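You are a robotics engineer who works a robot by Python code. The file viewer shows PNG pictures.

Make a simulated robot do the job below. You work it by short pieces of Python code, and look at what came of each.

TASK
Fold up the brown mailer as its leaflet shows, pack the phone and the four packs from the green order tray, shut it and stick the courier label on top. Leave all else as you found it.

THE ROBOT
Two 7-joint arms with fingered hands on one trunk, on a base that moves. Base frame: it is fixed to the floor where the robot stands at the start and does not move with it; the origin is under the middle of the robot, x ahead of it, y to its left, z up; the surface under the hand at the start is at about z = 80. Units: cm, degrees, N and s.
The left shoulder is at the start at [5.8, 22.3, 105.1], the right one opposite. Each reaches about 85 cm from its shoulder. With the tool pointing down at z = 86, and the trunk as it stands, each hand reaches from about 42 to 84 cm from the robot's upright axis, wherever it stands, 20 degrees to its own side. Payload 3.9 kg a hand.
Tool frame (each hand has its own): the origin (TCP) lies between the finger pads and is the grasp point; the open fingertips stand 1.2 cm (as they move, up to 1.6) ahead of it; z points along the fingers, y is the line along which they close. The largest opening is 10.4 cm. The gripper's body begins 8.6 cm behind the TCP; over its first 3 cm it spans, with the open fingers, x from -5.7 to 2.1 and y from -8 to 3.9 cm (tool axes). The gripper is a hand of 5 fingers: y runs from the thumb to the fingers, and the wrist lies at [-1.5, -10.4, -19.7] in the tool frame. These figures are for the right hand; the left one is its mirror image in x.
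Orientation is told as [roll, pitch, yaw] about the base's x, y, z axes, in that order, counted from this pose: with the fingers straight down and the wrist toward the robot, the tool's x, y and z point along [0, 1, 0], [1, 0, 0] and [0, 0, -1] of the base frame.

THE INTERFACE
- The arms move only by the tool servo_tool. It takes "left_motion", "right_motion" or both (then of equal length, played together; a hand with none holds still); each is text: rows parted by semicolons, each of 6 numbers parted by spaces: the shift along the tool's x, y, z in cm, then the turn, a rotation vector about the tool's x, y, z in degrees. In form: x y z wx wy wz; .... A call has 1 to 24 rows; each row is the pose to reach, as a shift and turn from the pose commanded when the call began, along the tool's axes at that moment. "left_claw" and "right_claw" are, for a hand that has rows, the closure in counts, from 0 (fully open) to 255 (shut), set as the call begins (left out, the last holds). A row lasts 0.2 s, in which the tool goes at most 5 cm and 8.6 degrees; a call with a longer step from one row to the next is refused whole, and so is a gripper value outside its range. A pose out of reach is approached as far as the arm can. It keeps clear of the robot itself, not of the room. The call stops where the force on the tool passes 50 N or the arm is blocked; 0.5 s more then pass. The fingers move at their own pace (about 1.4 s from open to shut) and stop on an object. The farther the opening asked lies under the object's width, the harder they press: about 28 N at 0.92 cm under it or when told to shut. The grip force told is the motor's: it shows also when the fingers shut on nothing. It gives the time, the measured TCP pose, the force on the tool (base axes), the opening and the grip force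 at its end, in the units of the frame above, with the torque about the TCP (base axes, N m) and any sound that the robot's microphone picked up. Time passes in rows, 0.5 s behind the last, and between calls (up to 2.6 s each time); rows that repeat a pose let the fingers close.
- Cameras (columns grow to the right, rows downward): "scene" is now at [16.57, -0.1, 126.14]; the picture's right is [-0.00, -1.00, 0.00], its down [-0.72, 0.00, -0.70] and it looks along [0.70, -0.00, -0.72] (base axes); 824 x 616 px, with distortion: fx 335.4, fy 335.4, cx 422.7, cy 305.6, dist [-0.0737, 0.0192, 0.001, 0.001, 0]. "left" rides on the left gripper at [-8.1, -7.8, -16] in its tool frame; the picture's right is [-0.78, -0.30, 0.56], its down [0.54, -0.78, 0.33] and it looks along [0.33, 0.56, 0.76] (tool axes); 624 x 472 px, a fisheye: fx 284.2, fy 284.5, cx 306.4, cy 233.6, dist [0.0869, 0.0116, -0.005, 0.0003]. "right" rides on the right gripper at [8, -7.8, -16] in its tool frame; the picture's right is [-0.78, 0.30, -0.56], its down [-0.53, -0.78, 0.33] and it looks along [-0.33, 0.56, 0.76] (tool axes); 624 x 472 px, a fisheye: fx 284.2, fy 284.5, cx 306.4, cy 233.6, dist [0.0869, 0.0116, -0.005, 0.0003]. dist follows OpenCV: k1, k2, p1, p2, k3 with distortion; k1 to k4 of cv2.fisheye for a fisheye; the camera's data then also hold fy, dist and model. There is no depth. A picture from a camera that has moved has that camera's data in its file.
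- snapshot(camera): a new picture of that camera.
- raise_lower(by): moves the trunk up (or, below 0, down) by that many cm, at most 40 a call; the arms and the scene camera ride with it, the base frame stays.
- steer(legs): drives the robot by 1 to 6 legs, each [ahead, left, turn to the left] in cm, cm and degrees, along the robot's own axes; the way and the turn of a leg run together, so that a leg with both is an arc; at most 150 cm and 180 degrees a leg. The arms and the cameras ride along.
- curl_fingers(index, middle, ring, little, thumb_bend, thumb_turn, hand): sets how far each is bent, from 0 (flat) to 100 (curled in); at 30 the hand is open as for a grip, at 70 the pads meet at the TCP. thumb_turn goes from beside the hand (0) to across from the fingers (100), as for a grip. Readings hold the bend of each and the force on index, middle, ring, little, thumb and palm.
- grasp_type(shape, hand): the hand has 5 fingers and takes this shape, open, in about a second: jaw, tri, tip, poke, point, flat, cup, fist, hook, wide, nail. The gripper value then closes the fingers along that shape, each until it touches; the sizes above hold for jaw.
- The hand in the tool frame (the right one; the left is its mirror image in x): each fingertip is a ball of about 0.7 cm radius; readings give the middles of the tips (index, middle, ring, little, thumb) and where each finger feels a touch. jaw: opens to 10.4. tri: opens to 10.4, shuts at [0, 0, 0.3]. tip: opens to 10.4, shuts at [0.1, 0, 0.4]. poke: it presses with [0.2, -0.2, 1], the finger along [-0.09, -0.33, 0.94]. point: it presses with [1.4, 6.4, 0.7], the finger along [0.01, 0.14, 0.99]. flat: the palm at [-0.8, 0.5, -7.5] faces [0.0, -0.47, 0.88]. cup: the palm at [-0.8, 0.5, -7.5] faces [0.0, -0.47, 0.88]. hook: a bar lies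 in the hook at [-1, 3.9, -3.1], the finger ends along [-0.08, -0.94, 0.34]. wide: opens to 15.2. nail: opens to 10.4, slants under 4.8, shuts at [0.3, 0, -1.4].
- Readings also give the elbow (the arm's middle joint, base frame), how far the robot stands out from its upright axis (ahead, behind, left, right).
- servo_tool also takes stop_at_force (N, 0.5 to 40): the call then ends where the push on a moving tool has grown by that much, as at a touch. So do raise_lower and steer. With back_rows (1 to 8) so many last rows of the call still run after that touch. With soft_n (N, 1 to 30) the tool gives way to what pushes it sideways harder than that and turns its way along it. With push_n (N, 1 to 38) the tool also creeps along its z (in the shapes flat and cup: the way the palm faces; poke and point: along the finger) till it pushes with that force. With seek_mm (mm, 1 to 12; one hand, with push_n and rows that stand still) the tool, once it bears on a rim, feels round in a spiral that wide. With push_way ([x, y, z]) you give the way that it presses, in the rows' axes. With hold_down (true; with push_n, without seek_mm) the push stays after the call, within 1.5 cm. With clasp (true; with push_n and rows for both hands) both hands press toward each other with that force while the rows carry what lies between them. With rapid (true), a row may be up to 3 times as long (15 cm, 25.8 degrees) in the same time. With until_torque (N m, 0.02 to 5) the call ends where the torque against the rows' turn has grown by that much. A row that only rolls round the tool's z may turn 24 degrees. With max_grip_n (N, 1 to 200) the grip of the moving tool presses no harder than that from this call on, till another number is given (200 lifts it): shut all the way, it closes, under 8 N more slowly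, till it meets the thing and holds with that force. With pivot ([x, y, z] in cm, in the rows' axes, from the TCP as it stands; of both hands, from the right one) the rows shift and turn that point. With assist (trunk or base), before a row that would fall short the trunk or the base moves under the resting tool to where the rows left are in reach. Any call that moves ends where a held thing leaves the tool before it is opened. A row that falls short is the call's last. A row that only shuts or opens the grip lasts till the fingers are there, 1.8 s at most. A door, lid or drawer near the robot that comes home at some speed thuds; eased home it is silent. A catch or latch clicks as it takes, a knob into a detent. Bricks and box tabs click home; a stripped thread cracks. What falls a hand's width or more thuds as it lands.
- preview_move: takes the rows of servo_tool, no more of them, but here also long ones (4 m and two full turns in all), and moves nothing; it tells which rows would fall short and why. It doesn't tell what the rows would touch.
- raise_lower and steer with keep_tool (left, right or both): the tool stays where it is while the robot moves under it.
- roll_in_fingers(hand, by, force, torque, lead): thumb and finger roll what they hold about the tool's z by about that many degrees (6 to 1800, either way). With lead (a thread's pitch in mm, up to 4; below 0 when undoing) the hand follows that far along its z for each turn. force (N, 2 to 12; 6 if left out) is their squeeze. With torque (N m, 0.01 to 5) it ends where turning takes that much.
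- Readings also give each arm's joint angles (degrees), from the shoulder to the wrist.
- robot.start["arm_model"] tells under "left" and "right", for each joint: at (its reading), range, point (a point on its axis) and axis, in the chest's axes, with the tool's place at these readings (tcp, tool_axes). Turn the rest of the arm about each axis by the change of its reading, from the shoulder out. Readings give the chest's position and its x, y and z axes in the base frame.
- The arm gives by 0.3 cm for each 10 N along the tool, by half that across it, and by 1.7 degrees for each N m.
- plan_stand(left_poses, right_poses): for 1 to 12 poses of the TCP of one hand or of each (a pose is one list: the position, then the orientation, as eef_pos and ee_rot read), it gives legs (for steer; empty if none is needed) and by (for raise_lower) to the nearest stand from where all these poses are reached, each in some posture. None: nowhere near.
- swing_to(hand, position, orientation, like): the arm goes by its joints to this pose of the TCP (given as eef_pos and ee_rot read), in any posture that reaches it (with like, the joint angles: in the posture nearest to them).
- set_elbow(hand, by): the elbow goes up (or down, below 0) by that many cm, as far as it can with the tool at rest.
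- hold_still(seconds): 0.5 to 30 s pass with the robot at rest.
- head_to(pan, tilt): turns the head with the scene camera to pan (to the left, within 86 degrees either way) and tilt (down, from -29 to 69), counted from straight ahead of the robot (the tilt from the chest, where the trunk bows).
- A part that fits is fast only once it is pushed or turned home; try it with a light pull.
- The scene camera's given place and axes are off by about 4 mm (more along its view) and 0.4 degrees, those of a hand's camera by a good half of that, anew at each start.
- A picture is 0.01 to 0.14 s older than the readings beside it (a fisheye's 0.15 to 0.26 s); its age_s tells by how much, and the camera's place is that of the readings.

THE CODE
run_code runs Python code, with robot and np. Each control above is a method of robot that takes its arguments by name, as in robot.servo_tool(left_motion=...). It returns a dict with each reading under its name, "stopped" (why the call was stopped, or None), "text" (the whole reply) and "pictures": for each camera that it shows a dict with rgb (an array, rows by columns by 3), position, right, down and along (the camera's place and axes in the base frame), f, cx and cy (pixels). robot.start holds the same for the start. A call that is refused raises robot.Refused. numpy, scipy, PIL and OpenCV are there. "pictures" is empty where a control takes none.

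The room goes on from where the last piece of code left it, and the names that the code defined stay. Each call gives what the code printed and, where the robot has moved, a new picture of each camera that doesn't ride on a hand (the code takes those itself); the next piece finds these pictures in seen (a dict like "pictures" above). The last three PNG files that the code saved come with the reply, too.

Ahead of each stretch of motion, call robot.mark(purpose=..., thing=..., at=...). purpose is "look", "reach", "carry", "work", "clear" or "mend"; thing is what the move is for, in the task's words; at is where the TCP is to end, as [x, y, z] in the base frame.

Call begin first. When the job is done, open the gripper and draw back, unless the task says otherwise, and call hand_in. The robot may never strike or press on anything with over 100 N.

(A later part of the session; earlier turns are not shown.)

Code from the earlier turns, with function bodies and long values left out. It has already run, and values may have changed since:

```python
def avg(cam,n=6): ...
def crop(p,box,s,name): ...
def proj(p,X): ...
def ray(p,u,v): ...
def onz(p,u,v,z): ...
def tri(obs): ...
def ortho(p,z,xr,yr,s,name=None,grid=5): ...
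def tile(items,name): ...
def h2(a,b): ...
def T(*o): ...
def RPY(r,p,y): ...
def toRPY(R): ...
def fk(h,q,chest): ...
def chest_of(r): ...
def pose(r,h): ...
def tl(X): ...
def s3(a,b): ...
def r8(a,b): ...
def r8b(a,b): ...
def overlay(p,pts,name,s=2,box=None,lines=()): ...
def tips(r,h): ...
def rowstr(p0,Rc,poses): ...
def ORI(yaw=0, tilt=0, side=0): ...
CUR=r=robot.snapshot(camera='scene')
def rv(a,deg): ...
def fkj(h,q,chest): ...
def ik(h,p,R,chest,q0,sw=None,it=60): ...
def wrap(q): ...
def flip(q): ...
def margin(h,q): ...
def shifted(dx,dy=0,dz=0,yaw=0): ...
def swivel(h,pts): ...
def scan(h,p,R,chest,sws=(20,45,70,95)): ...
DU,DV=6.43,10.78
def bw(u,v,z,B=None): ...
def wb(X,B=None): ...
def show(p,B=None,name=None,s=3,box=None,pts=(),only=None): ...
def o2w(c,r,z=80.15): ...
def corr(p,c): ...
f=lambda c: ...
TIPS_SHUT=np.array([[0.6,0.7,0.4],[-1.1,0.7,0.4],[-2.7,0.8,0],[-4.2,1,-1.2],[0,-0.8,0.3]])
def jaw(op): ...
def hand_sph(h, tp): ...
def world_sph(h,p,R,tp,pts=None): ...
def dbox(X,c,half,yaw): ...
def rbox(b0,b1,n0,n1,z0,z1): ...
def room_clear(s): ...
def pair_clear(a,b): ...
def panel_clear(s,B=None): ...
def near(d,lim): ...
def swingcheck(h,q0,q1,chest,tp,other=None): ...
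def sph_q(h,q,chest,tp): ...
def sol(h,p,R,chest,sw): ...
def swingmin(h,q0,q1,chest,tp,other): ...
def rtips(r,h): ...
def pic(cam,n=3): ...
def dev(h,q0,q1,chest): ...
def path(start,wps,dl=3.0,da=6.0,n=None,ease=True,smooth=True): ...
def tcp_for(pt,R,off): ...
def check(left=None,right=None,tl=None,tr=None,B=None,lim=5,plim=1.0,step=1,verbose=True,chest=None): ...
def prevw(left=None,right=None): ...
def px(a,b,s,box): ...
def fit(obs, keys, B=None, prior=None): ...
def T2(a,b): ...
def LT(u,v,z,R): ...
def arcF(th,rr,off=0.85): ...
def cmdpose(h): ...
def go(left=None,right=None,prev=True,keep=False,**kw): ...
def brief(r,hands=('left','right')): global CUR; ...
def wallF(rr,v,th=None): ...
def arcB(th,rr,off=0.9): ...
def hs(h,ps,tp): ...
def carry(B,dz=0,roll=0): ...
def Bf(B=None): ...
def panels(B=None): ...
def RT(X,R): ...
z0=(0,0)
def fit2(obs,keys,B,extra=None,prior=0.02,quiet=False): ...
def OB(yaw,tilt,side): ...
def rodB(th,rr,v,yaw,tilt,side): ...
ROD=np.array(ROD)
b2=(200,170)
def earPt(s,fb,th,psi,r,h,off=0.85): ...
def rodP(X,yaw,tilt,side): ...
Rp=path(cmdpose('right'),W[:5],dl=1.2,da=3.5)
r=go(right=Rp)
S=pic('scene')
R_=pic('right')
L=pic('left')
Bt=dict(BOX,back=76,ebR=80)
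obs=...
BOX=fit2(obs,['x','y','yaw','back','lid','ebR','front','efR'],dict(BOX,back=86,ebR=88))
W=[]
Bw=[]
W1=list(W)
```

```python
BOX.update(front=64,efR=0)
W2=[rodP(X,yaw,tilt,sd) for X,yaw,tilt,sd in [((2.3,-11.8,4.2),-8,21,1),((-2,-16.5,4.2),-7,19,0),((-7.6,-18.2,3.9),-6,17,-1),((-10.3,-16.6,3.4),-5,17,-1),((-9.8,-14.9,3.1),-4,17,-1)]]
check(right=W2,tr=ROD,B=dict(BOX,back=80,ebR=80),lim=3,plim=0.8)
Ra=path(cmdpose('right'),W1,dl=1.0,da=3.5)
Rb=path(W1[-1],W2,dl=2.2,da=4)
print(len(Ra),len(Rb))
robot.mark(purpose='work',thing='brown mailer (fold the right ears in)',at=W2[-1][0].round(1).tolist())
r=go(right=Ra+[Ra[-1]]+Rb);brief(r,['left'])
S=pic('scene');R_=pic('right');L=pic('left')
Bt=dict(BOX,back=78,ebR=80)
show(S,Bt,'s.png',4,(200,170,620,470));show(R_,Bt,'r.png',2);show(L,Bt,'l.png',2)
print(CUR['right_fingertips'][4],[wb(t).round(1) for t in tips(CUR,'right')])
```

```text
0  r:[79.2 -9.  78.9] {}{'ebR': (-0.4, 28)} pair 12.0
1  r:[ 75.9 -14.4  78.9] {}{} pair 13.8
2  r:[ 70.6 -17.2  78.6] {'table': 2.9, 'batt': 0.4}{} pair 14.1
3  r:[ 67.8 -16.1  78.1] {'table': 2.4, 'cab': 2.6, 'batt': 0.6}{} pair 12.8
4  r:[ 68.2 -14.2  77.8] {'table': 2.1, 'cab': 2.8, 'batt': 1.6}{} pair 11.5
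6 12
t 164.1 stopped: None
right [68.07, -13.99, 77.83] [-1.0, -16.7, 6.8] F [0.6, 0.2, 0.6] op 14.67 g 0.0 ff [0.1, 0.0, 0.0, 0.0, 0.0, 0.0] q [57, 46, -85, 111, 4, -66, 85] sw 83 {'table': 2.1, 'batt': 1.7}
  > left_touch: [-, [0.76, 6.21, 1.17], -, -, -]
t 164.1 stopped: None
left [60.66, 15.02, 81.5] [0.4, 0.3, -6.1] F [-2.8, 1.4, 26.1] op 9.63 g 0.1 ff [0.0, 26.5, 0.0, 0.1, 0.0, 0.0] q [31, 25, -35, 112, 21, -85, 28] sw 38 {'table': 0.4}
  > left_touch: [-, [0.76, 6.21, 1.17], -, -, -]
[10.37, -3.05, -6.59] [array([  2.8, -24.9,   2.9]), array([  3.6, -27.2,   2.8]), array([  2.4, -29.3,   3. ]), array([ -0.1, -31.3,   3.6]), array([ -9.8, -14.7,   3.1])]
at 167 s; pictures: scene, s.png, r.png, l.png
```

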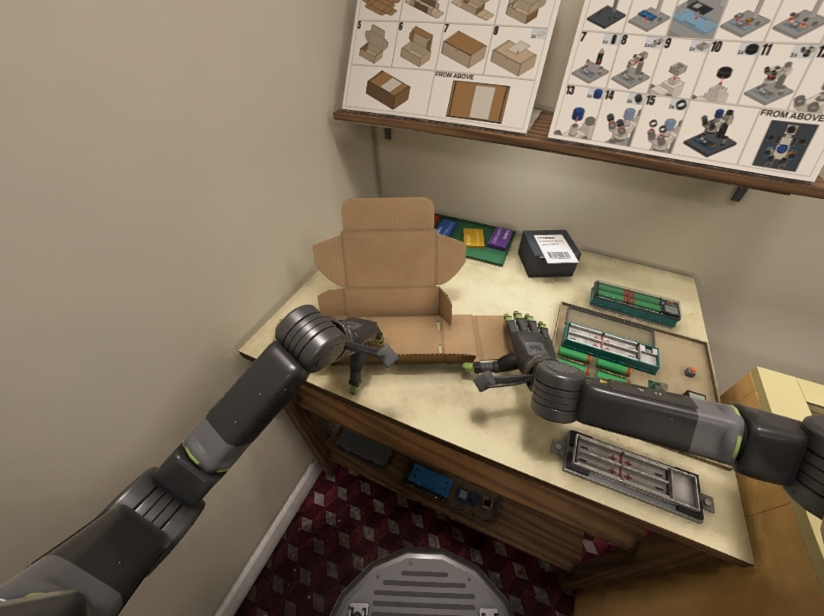

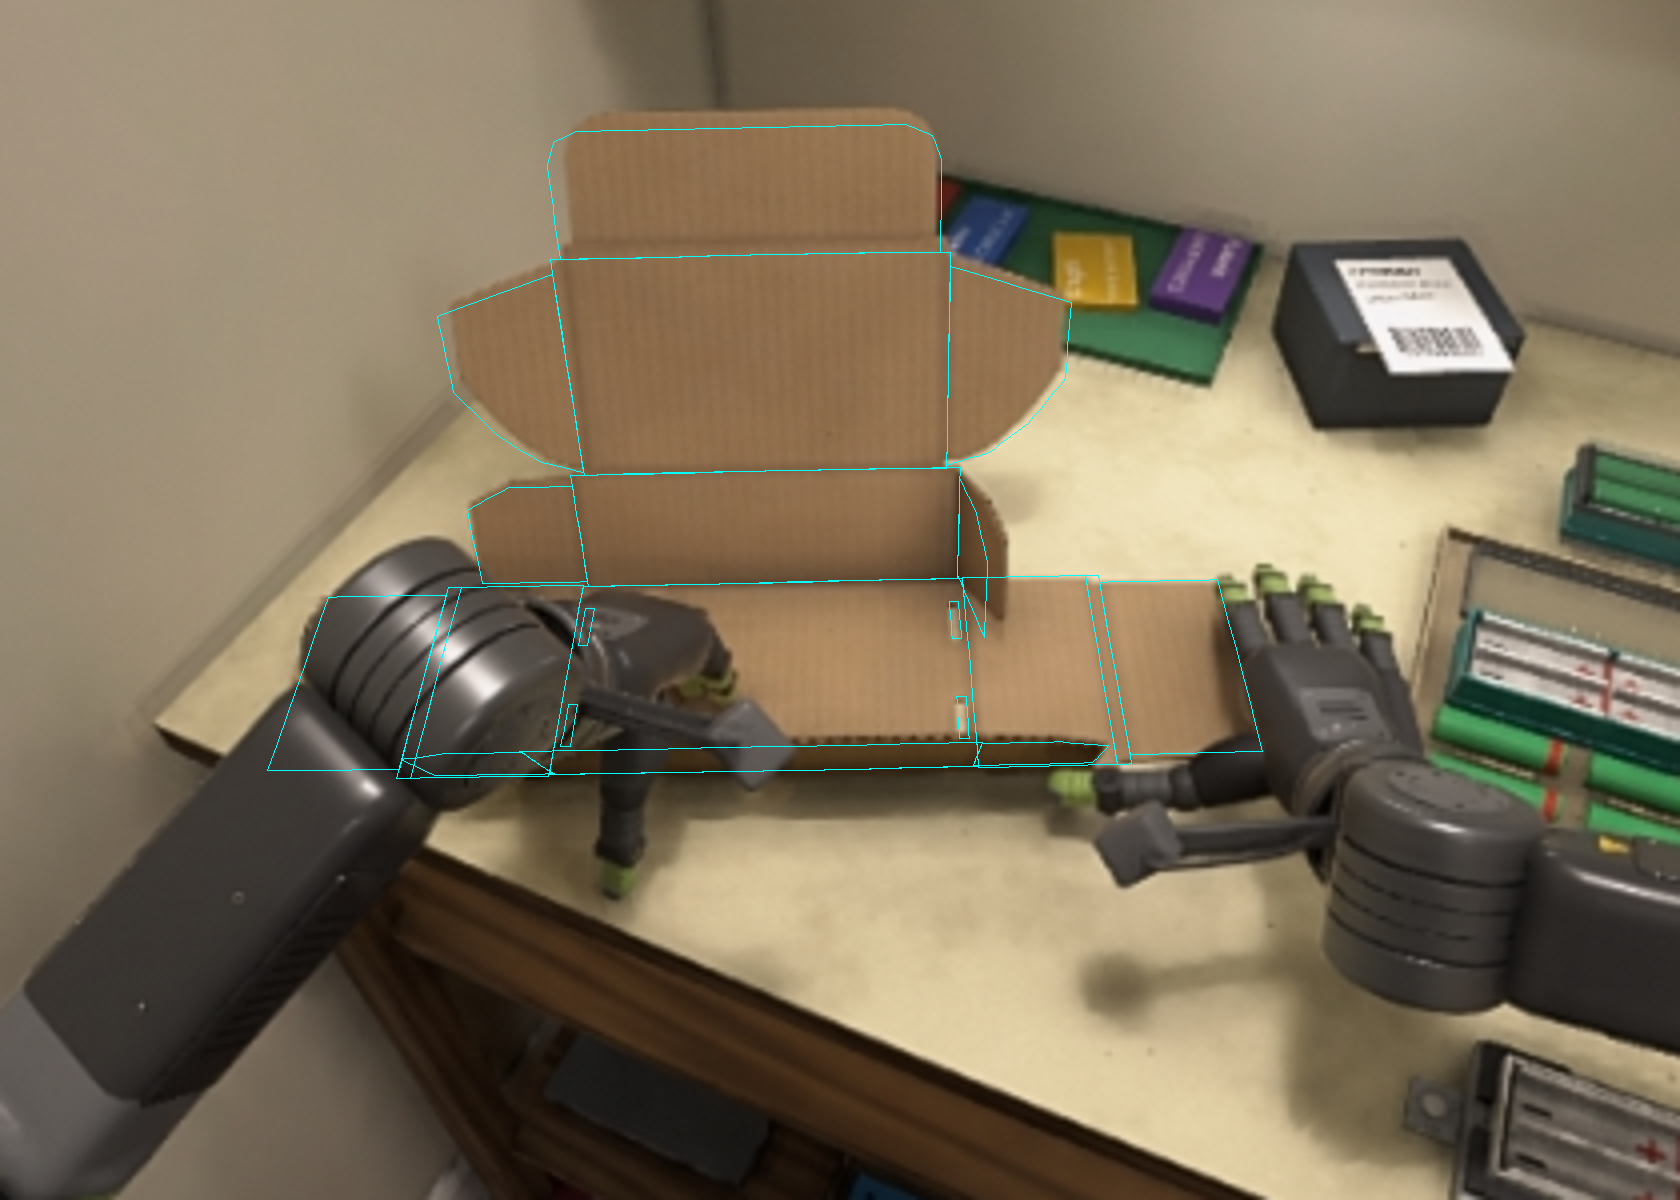

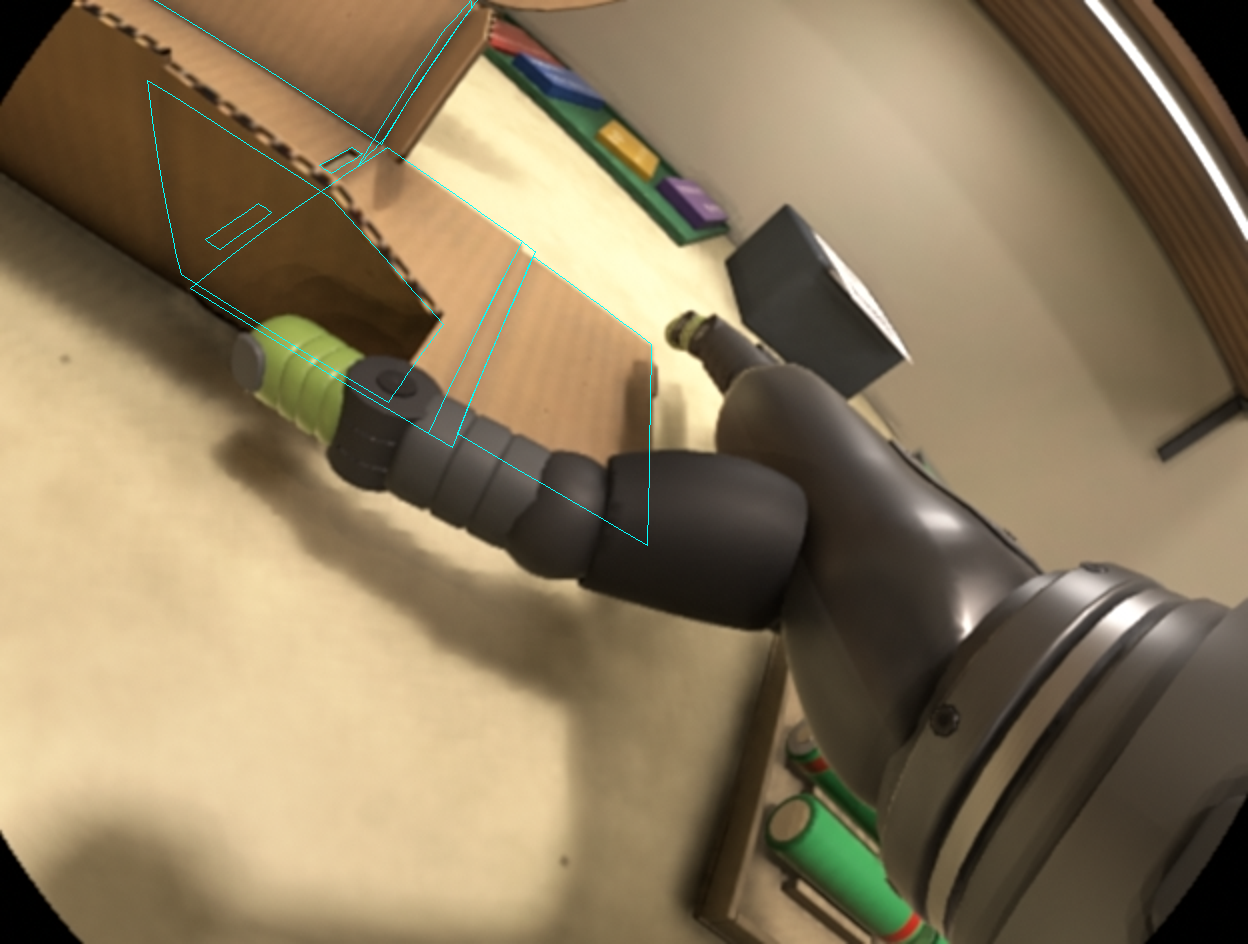

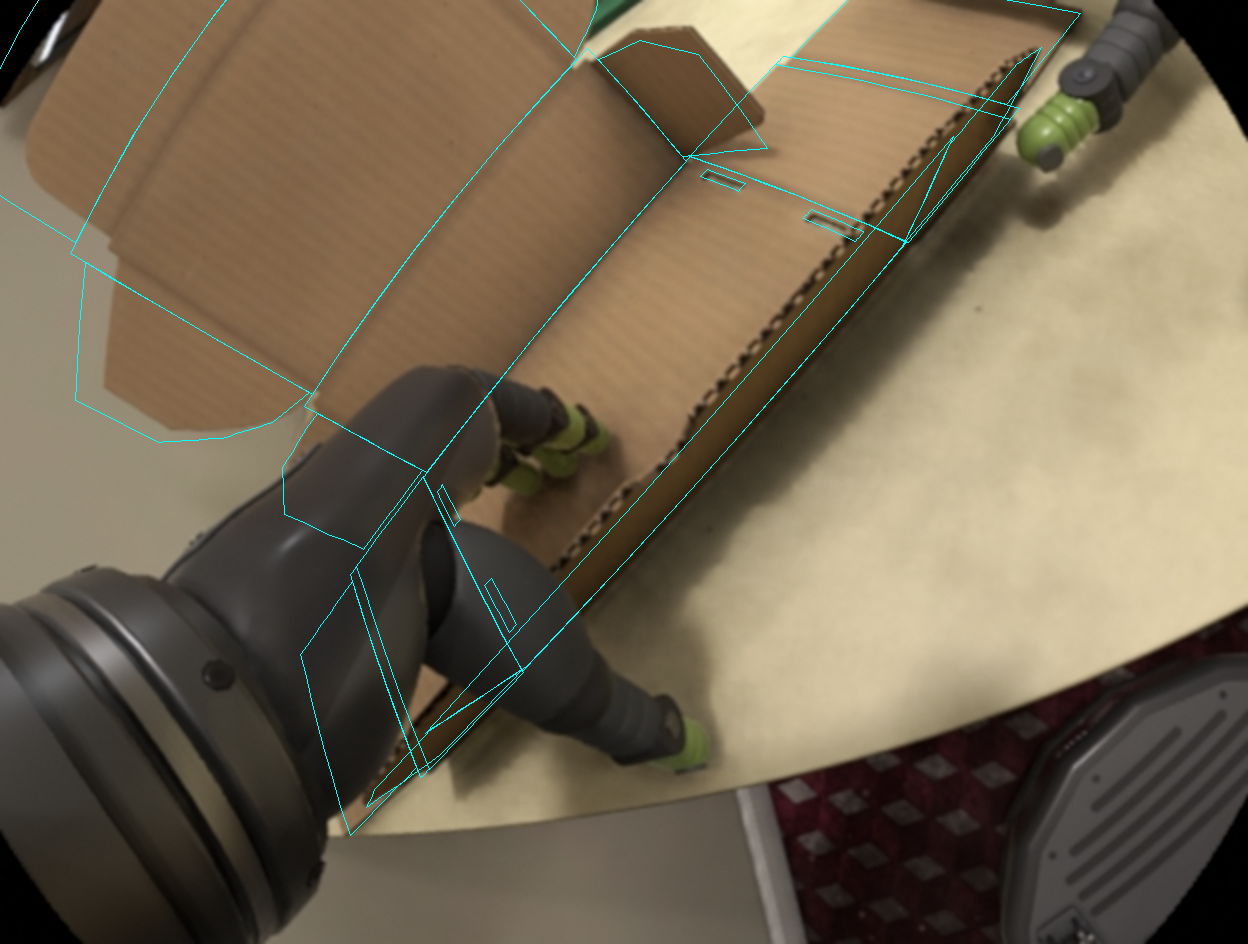

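```python
obs=[(S,px(451,302,4,b2),'wingL',4),(S,px(1062,290,4,b2),'wingR',4),(S,px(947,237,4,b2),'lid',3),(S,px(560,246,4,b2),'lid',2),(S,px(960,719,4,b2),'slotR-1',[0,1,2,3]),(S,px(1103,741,4,b2),'efR',2),(S,px(1006,541,4,b2),'ebR',2),
 (R_,px(442,315,2,z0),'efR',2),(R_,px(652,344,2,z0),'iR',2),(R_,px(533,244,2,z0),'pR',2),(L,px(104,386,2,z0),'wingL',4),(L,px(1039,49,2,z0),'efR',2),(L,px(345,833,2,z0),'iL',3),(L,px(1082,12,2,z0),'iR',3),(L,px(694,27,2,z0),'ebR',2),(L,px(722,180,2,z0),'slotR1',[0,1,2,3])]
BOX=fit2(obs,['x','y','yaw','back','lid','ebR','front'],dict(BOX,back=74,ebR=66))
W3=[];Bw=[]
for th,psi,r_,h,yaw,tilt,side in [(68,3,4.2,3.3,-3,18,0),(78,15,4.2,3.2,-1,19,0),(80,45,4.2,3.2,1,20,1),(77,80,4.2,3.0,2,21,1),(73,112,4.2,3.0,3,21,1),(68,132,4.2,3.0,4,21,1),(64,148,4.2,3.0,4,21,1)]:
    W3.append(rodP(earPt(-1,'f',th,psi,r_,h,0.95),yaw,tilt,side));Bw.append(dict(BOX,front=th,efR=psi))
check(right=W3,tr=ROD,B=Bw,lim=2,plim=0.8)
Rp=path(cmdpose('right'),W3,dl=1.2,da=3.5)
robot.mark(purpose='work',thing='brown mailer (fold the right front ear in)',at=W3[-1][0].round(1).tolist())
r=go(right=Rp);brief(r,['left'])
S=pic('scene');R_=pic('right');L=pic('left')
Bt=dict(BOX,efR=140)
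show(S,Bt,'s.png',4,(200,170,620,470));show(R_,Bt,'r.png',2);show(L,Bt,'l.png',2)
print(CUR['right_fingertips'][4],[wb(t).round(1) for t in tips(CUR,'right')])
```

```text
{'x': 68.91, 'y': 12.23, 'yaw': 10.89, 'back': 71.22, 'lid': -0.05, 'ebR': 69.03, 'front': 65.72} res [[-0.6, -0.6], [0.6, -0.4], [-0.0, -0.3], [0.1, -0.9], [0.2, -0.3], [0.7, 0.6], [0.1, 0.0], [-0.6, 0.4], [-0.7, 0.3], [0.6, 3.6], [-4.4, -1.5], [-1.3, -1.0], [1.7, 0.7], [-0.4, 1.5], [-0.0, 0.0], [-0.2, 0.5]]
0  r:[ 69.8 -13.4  77.6] {'batt': 1.8}{'efR': (0.1, 28)} pair 11.6
1  r:[ 71.6 -13.   78.1] {}{'efR': (0.1, 28)} pair 12.0
2  r:[ 74.1 -11.5  78.4] {}{'efR': (0.1, 28)} pair 12.2
3  r:[75.4 -9.2 78.7] {}{'efR': (0.1, 28)} pair 11.1
4  r:[75.1 -6.7 79. ] {}{'efR': (0.1, 28)} pair 9.2
5  r:[74.2 -5.4 79.1] {}{'efR': (0.1, 28)} pair 7.9
6  r:[73.1 -4.6 78.9] {}{'efR': (0.1, 28)} pair 6.9
t 171.2 stopped: None
right [73.04, -4.59, 79.02] [0.9, -20.9, 14.9] F [1.0, -0.2, 1.2] op 14.59 g 0.1 ff [0.0, 0.0, 0.0, 0.1, 0.8, 0.0] q [61, 34, -85, 97, 4, -56, 81] sw 79 {}
  > left_touch: [-, [0.85, 6.21, 1.1], -, -, -]
  > right_touch: [-, -, -, -, [11.17, -3.53, -6.17]]
t 171.2 stopped: None
left [60.7, 15.04, 81.48] [0.4, 0.1, -6.2] F [-3.0, -0.8, 27.9] op 9.64 g 0.1 ff [0.1, 28.0, 0.0, 0.0, 0.1, 0.0] q [31, 25, -35, 112, 21, -85, 28] sw 38 {'table': 0.4}
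  > left_touch: [-, [0.85, 6.21, 1.1], -, -, -]
  > right_touch: [-, -, -, -, [11.17, -3.53, -6.17]]
[10.34, -2.93, -6.67] [array([  8.9, -15.6,   4.7]), array([ 10.1, -17.8,   4.6]), array([  9.3, -20. ,   4.7]), array([  7.1, -22.4,   5. ]), array([-5. , -7.5,  4.4])]
at 174 s; pictures: scene, s.png, r.png, l.png
```

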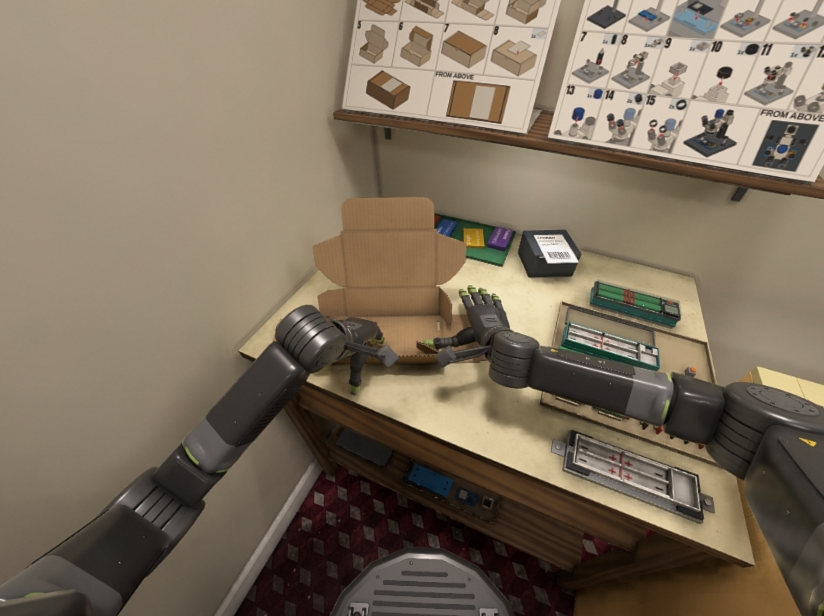

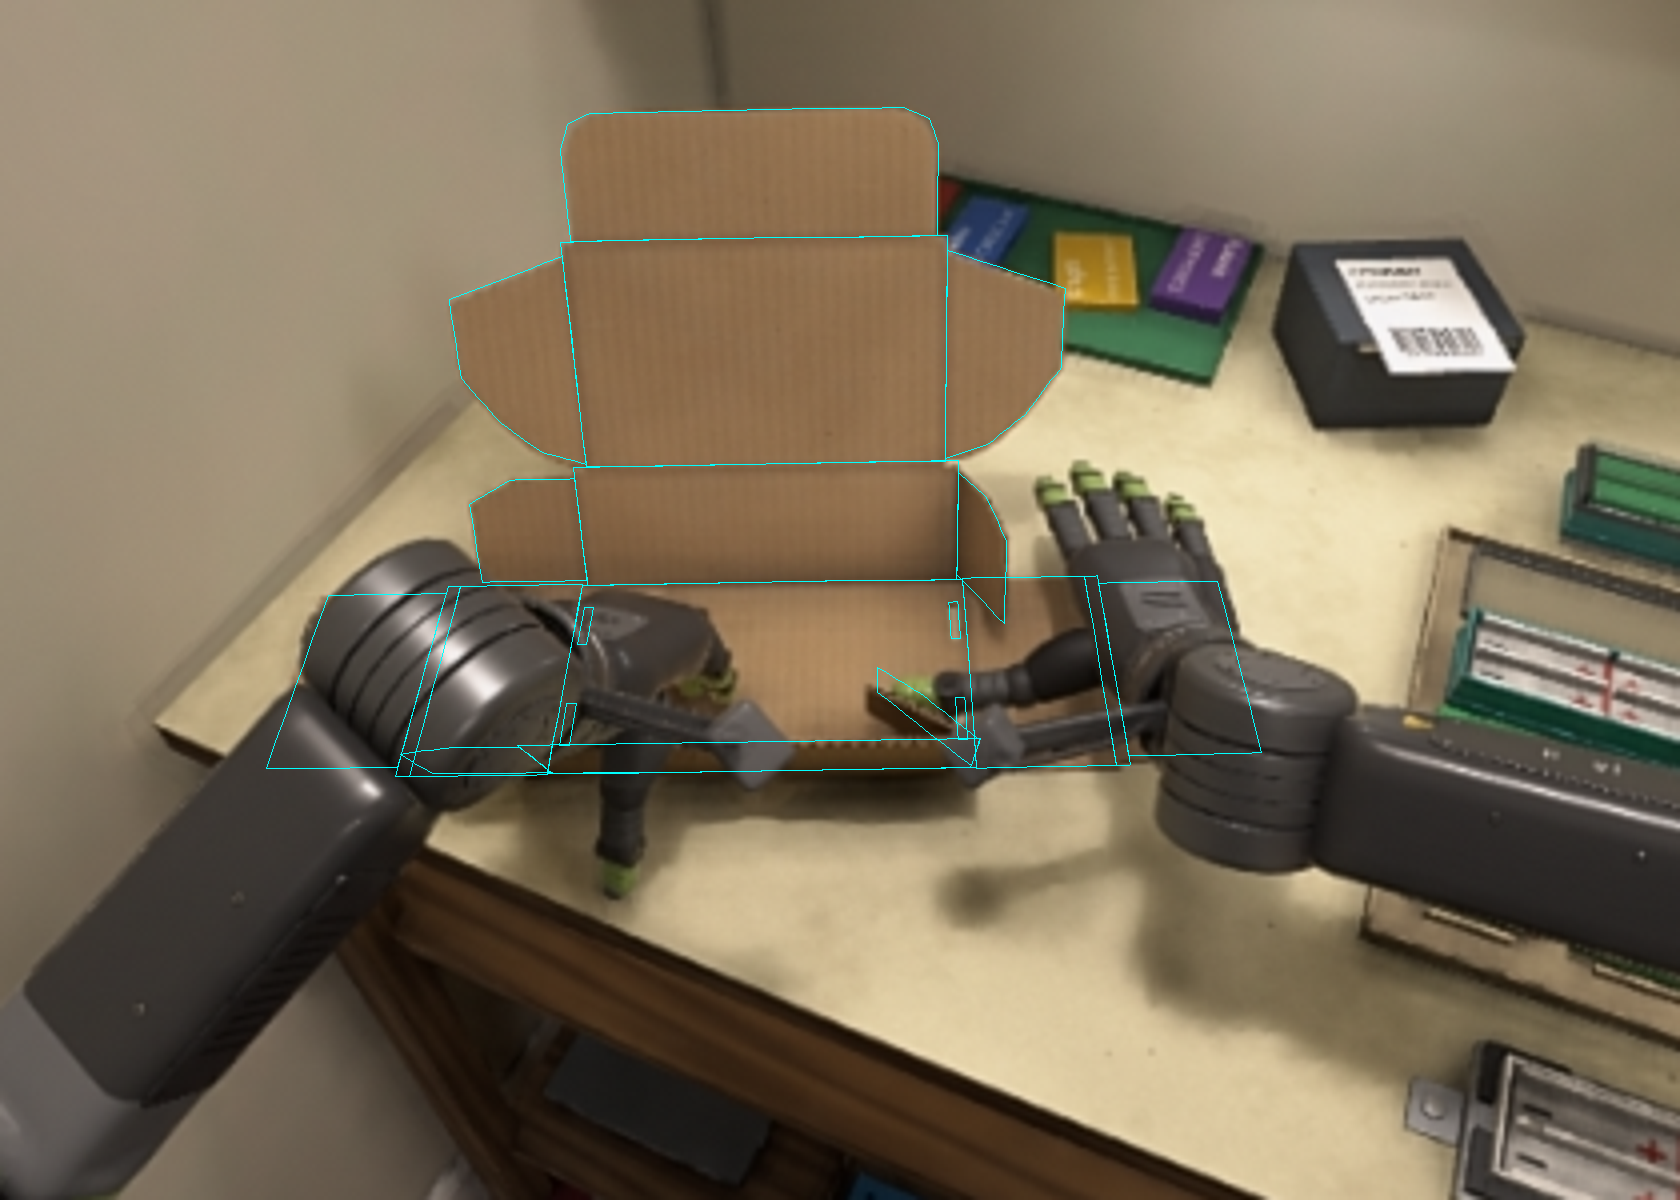

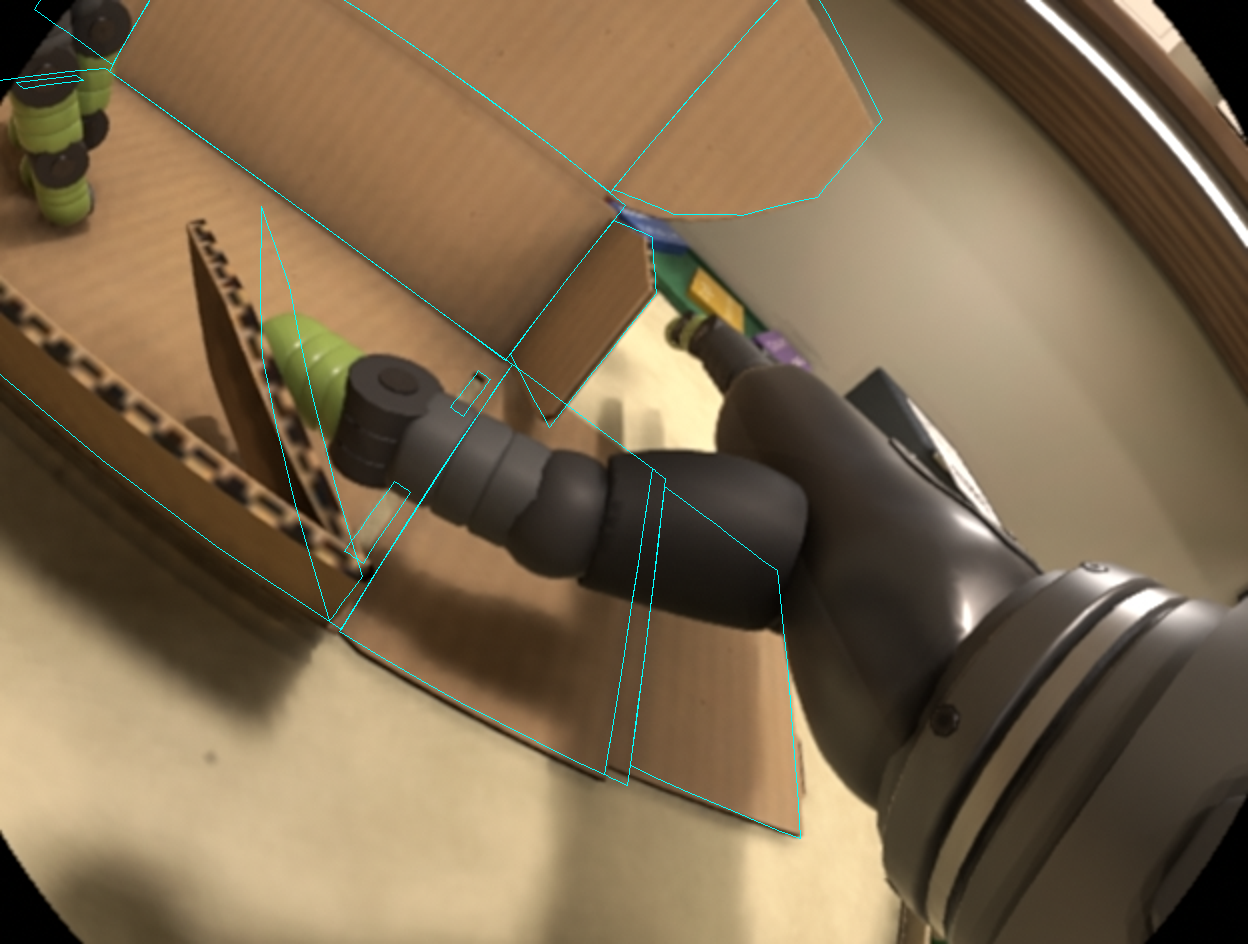

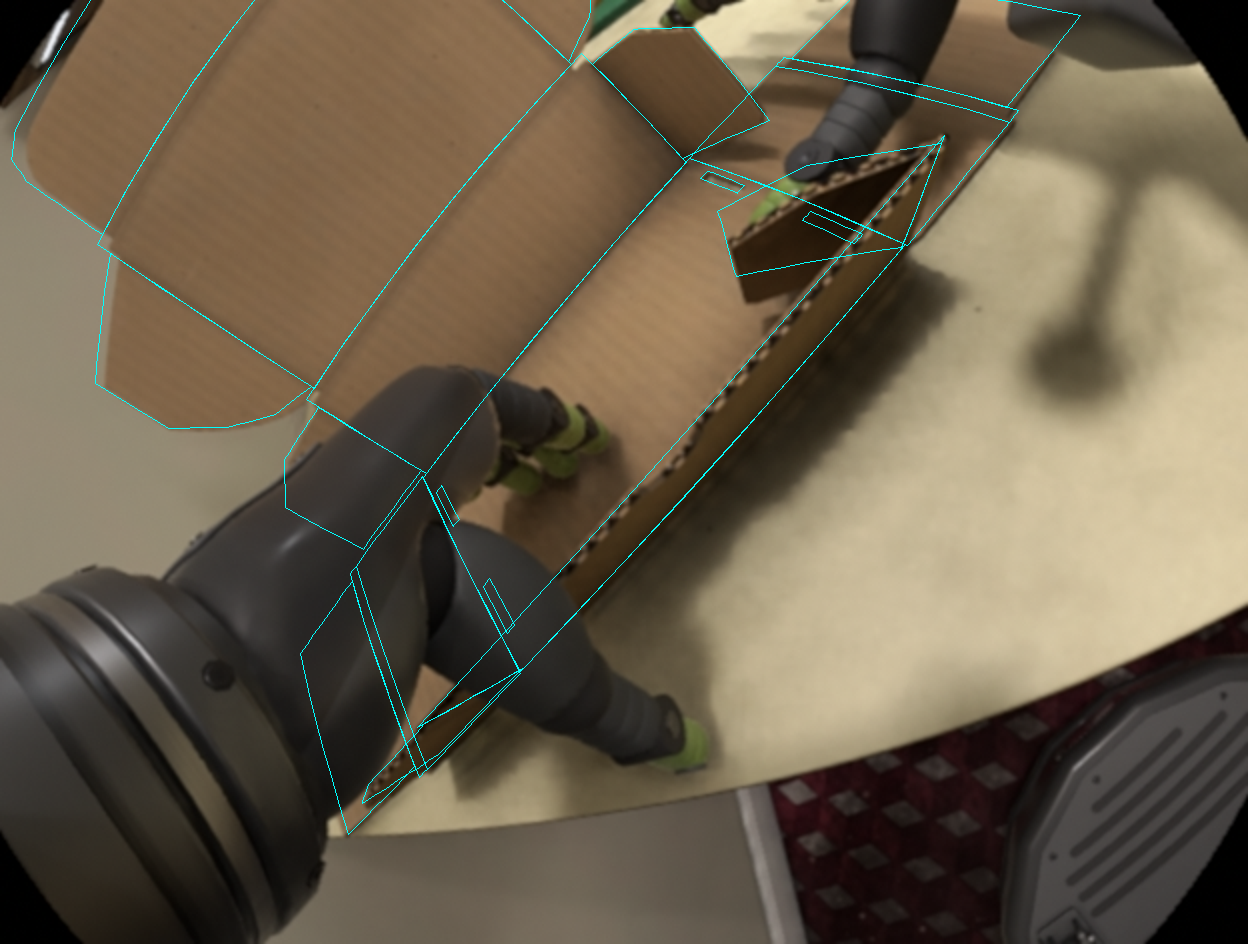

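```python
BOX.update(efR=77,front=66)
def pitched(B,p,front=None):
    Bn=dict(B);c=bw(DU-DU*np.cos(np.radians(p)),0,0.15+DU*np.sin(np.radians(p)),B);Bn.update(x=c[0],y=c[1],z=c[2],pitch=p)
    if front is not None: Bn['front']=front
    return Bn
def wallP(p,th,r,v):
    a,t=np.radians(p),np.radians(th+p);return bw(DU-2*DU*np.cos(a)-r*np.cos(t),v,0.15+2*DU*np.sin(a)+r*np.sin(t))
Bp=pitched(BOX,24,62);print(panels(Bp)['iR'].round(1),[wb(x).round(1) for x in panels(Bp)['iR']])
W=[rodP((-3.2,-11.5,4.6),2,20,0),rodP((-4.5,-16.5,4.6),3,18,-2),rodP((-7.6,-21.3,3.0),6,17,-4)]
check(right=W,tr=ROD,B=BOX,lim=3,plim=0.8)
We=[rodP((-7.6,-21.3,3.0),6,17,-4),rodP((-5.5,-21.3,2.6),6,18,-4),rodP((-3.2,-21.3,2.5),6,18,-4)]
check(right=We,tr=ROD,B=Bp,lim=3,plim=0.8)
Lw=[(wallP(0,68,4.6,4.5),OB(-4,17,0)),(wallP(24,62,4.6,4.5),OB(-4,4,0)),(wallP(0,88,4.6,4.5),OB(-4,2,0))]
check(left=Lw,tl=TIPS_SHUT,B=[BOX,Bp,dict(BOX,front=88)],lim=4,plim=0.8)
```

```text
[[ 67.6  -6.9  85.2]
 [ 78.3  -4.8  80.3]
 [ 79.6 -11.5  80.3]
 [ 68.9 -13.5  85.2]] [array([ -4.9, -18.5,   5.2]), array([  6. , -18.5,   0.3]), array([  6. , -25.3,   0.3]), array([ -4.9, -25.3,   5.2])]
0  r:[75.2 -8.7 79.4] {}{'efR': (-0.8, 28)} pair 10.1
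1  r:[ 74.8 -14.   79.6] {}{} pair 13.8
2  r:[ 73.  -19.2  78.3] {'table': 2.2, 'cab': 2.6, 'batt': 0.7}{} pair 18.3
0  r:[ 73.  -19.2  78.3] {'table': 2.2, 'cab': 2.5, 'batt': 0.7}{} pair 18.3
1  r:[ 75.1 -18.7  78. ] {'table': 1.8, 'cab': 2.5, 'batt': 1.1}{'iR': (0.0, 32)} pair 18.7
2  r:[ 77.4 -18.3  77.9] {'table': 1.8, 'cab': 2.9, 'batt': 1.2}{'iR': (-0.7, 32)} pair 19.3
0  l:[60.1 15.1 84.4] {'table': 3.1}{'front': (-0.2, 28)} pair 7.5
1  l:[62.5 15.6 90. ] {}{'front': (-0.1, 0)} pair 11.0
2  l:[61.6 15.4 84.7] {'table': 3.7}{'front': (-0.1, 0)} pair 7.0
at 174 s; pictures: none, as the robot has not moved
```

```python
Rp=path(cmdpose('right'),W,dl=1.8,da=4);n=len(Rp)
lc=cmdpose('left');Lup=path(lc,[(pose(CUR,'left')[0]+[0,0,0.9],pose(CUR,'left')[1]),Lw[0]],dl=1.5,da=5.5)
Lp=[lc]*(n-len(Lup)+1)+Lup;print(n,len(Lup))
robot.mark(purpose='reach',thing='brown mailer (front wall, right side flap)',at=Lw[0][0].round(1).tolist())
r=go(left=Lp,right=Rp)
r=go(left=[pose(CUR,'left')],keep=True,prev=False,left_claw=255)
S=pic('scene');R_=pic('right');L=pic('left')
show(S,dict(BOX,front=70),'s.png',4,(200,170,620,470));show(R_,dict(BOX,front=70),'r.png',2);show(L,dict(BOX,front=70),'l.png',2)
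```

```text
11 7
t 178.0 stopped: None
left [59.82, 15.38, 83.94] [0.3, -15.6, 7.2] F [0.3, -0.5, -0.4] op 9.64 g 0.0 ff [0.0, 0.0, 0.0, 0.0, 0.1, 0.0] q [22, 24, -37, 124, -3, -83, 43] sw 34 {'table': 1.4}
right [73.18, -19.12, 78.29] [-4.2, -16.9, 17.0] F [-0.3, -0.6, -0.4] op 14.63 g 0.1 ff [0.0, 0.0, 0.0, 0.0, 0.1, 0.1] q [63, 54, -88, 102, 10, -45, 74] sw 91 {'table': 2.3, 'batt': 0.8}
t 182.8 stopped: None
left [59.83, 15.38, 83.96] [0.4, -15.6, 7.1] F [-0.03, -0.07, 0.13] op 0.19 g 27.9 ff [11.8, 11.7, 3.4, 0.1, 26.0, 0.0] q [22, 24, -37, 124, -4, -83, 43] sw 34 {'table': 2.8}
  > left_touch: [[-0.79, 0.08, 0.29], [0.69, -0.04, 0.57], [2.71, -0.38, 0.01], -, [-0.16, -0.29, 0.25]]
at 183 s; pictures: scene, s.png, r.png, l.png
```

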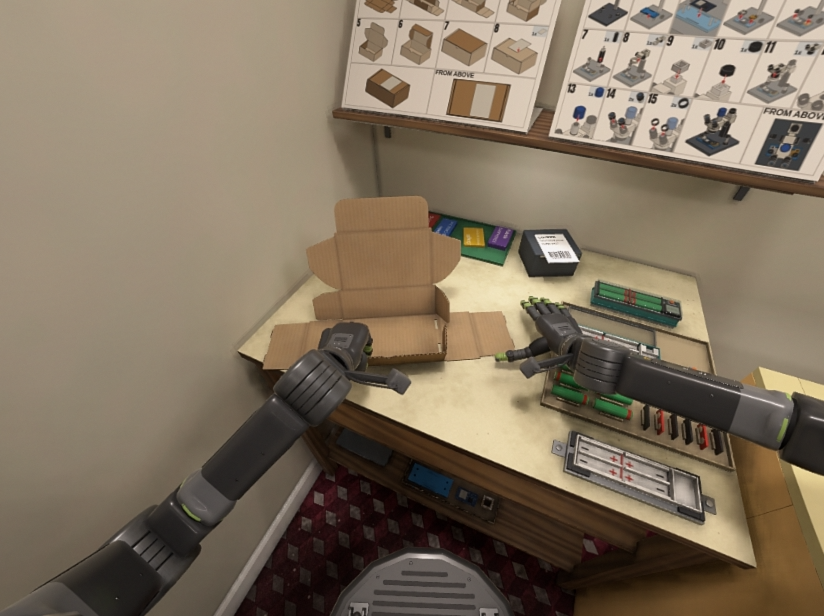

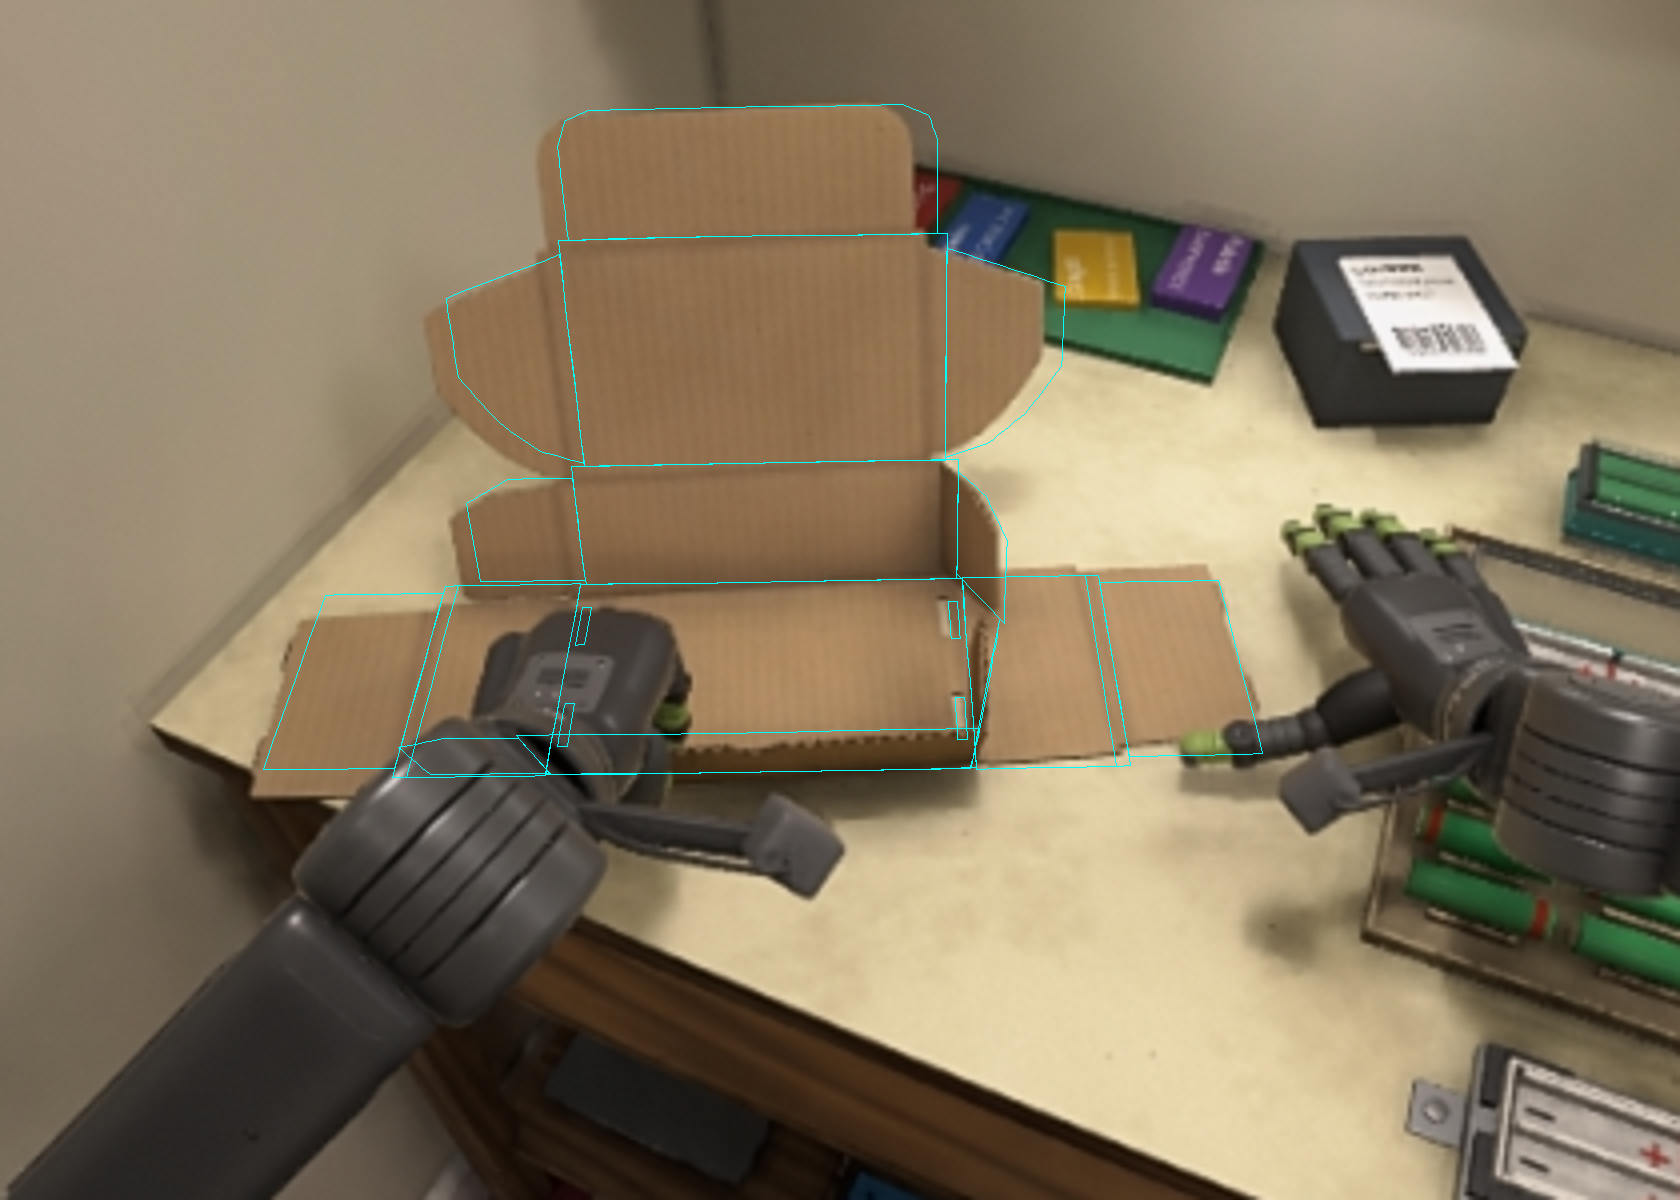

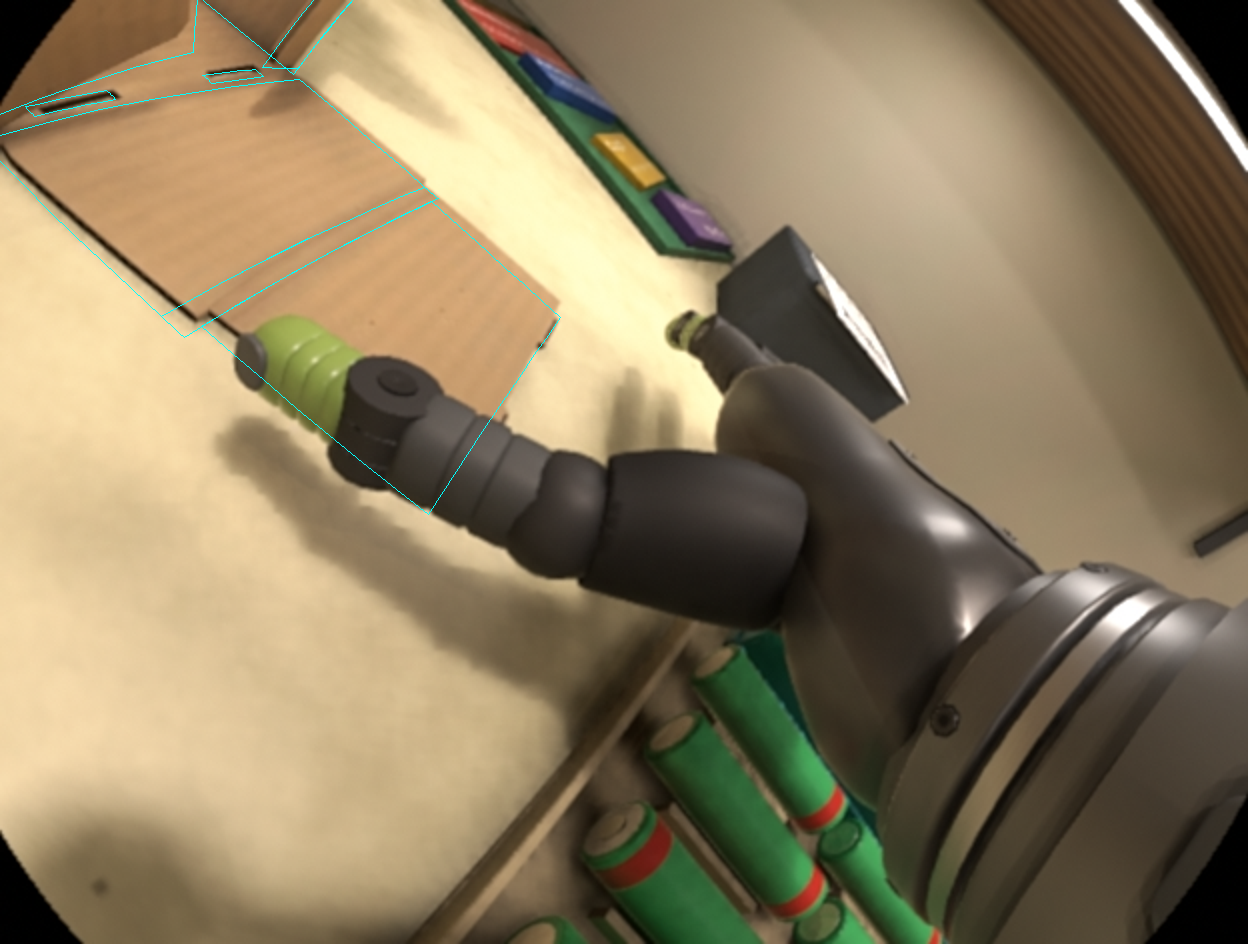

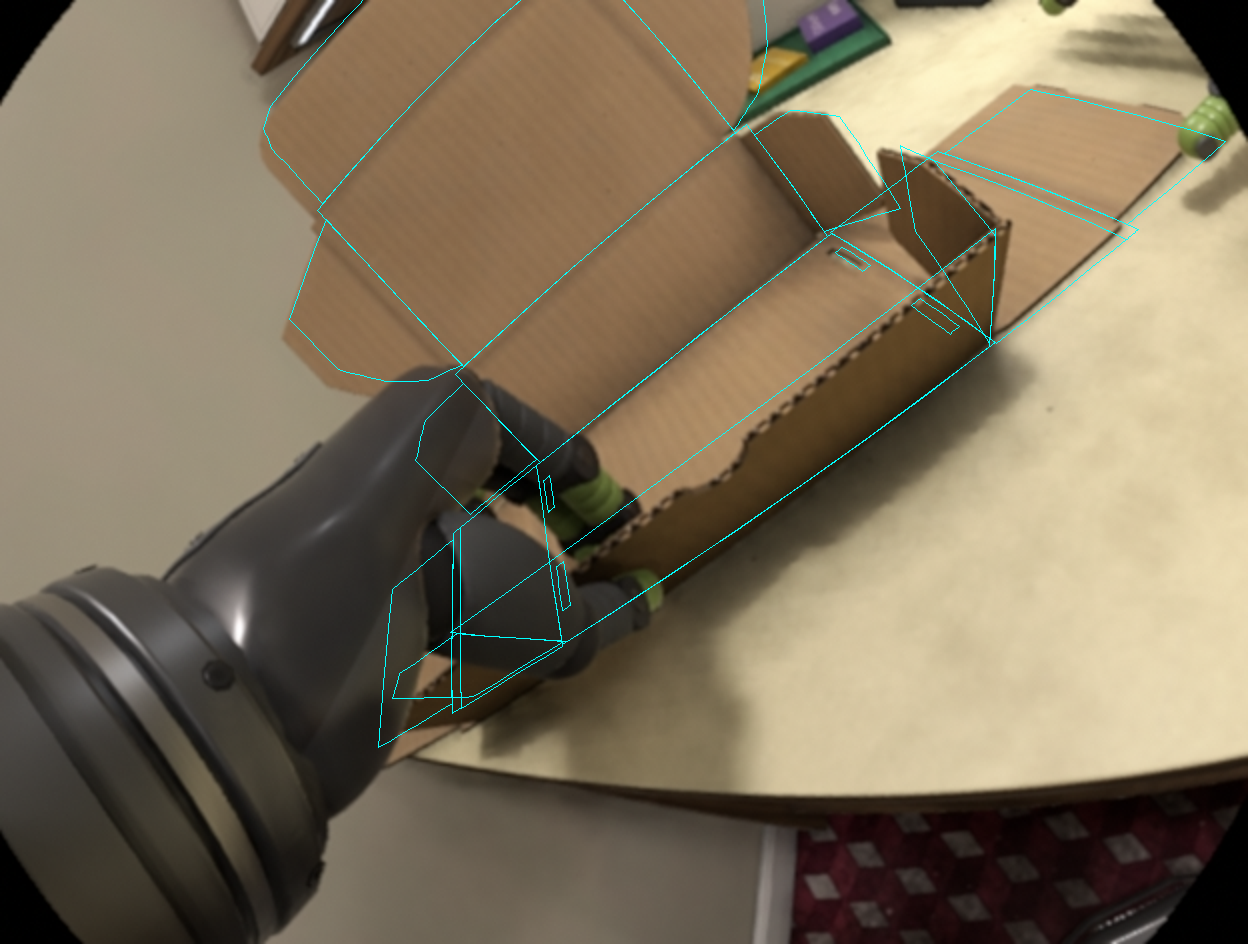

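```python
obs=[(S,px(423,320,4,b2),'wingL',4),(S,px(1042,286,4,b2),'wingR',4),(S,px(301,621,4,b2),'iL',2),(S,px(253,796,4,b2),'iL',3),(S,px(1206,565,4,b2),'iR',2),(S,px(945,617,4,b2),'slotR1',[0,1,2,3]),(S,px(449,521,4,b2),'ebL',2),
 (R_,px(557,302,2,z0),'iR',2),(R_,px(426,179,2,z0),'pR',2),(L,px(282,339,2,z0),'wingL',4),(L,px(1018,86,2,z0),'iR',2),(L,px(882,150,2,z0),'efR',2),(L,px(1007,221,2,z0),'front',3)]
BOX=fit2(obs,['x','y','yaw','back','efR','front'],dict(BOX,yaw=13))
pl,Rl=pose(CUR,'left');print(wb(pl))
q=wb(pl);rr=np.hypot(q[0]+DU,q[2]-.15);vv=q[1];th0=np.degrees(np.arctan2(q[2]-.15,-DU-q[0]));print(rr,th0)
yawL=CUR['left_ee_rot'][2]
Lw=[(wallP(8,th0-2,rr,vv),ORI(yawL,11,0)),(wallP(16,th0-4,rr,vv),ORI(yawL,6,0)),(wallP(24,th0-5,rr,vv),ORI(yawL,1,0))]
Lp=path((pl,Rl),Lw,dl=1.2,da=3.5)
robot.mark(purpose='work',thing='brown mailer (tip it to get under the right side flap)',at=Lw[-1][0].round(1).tolist())
r=go(left=Lp)
S=pic('scene');R_=pic('right')
Bp=pitched(BOX,24,62)
show(S,Bp,'s.png',4,(200,170,620,470));show(R_,Bp,'r.png',2)
```

```text
{'x': 68.29, 'y': 12.28, 'yaw': 14.34, 'back': 68.95, 'efR': 83.25, 'front': 69.29} res [[0.7, -1.7], [0.7, -1.6], [1.5, 0.7], [0.6, 2.3], [-0.0, 1.0], [0.6, 0.7], [0.4, 0.4], [-0.4, -0.9], [3.5, 4.0], [-0.7, -0.4], [-3.1, 3.2], [0.7, 1.9], [-0.5, 0.8]]
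[-7.42861836  5.09874781  3.96      ]
3.938697580632784 75.31289480348825
t 184.5 stopped: None
left [62.08, 15.84, 89.28] [-0.1, -0.9, 7.0] F [-0.2, -0.6, 0.4] op 0.12 g 28.1 ff [16.5, 6.1, 1.0, 0.1, 23.4, 0.0] q [38, 18, -31, 116, 15, -103, 36] sw 31 {}
  > left_touch: [[-0.69, 0.21, 0.3], [0.9, -0.16, 0.28], [2.56, -0.72, -0.05], -, [-0.24, -0.21, 0.18]]
at 184 s; pictures: scene, s.png, r.png
```

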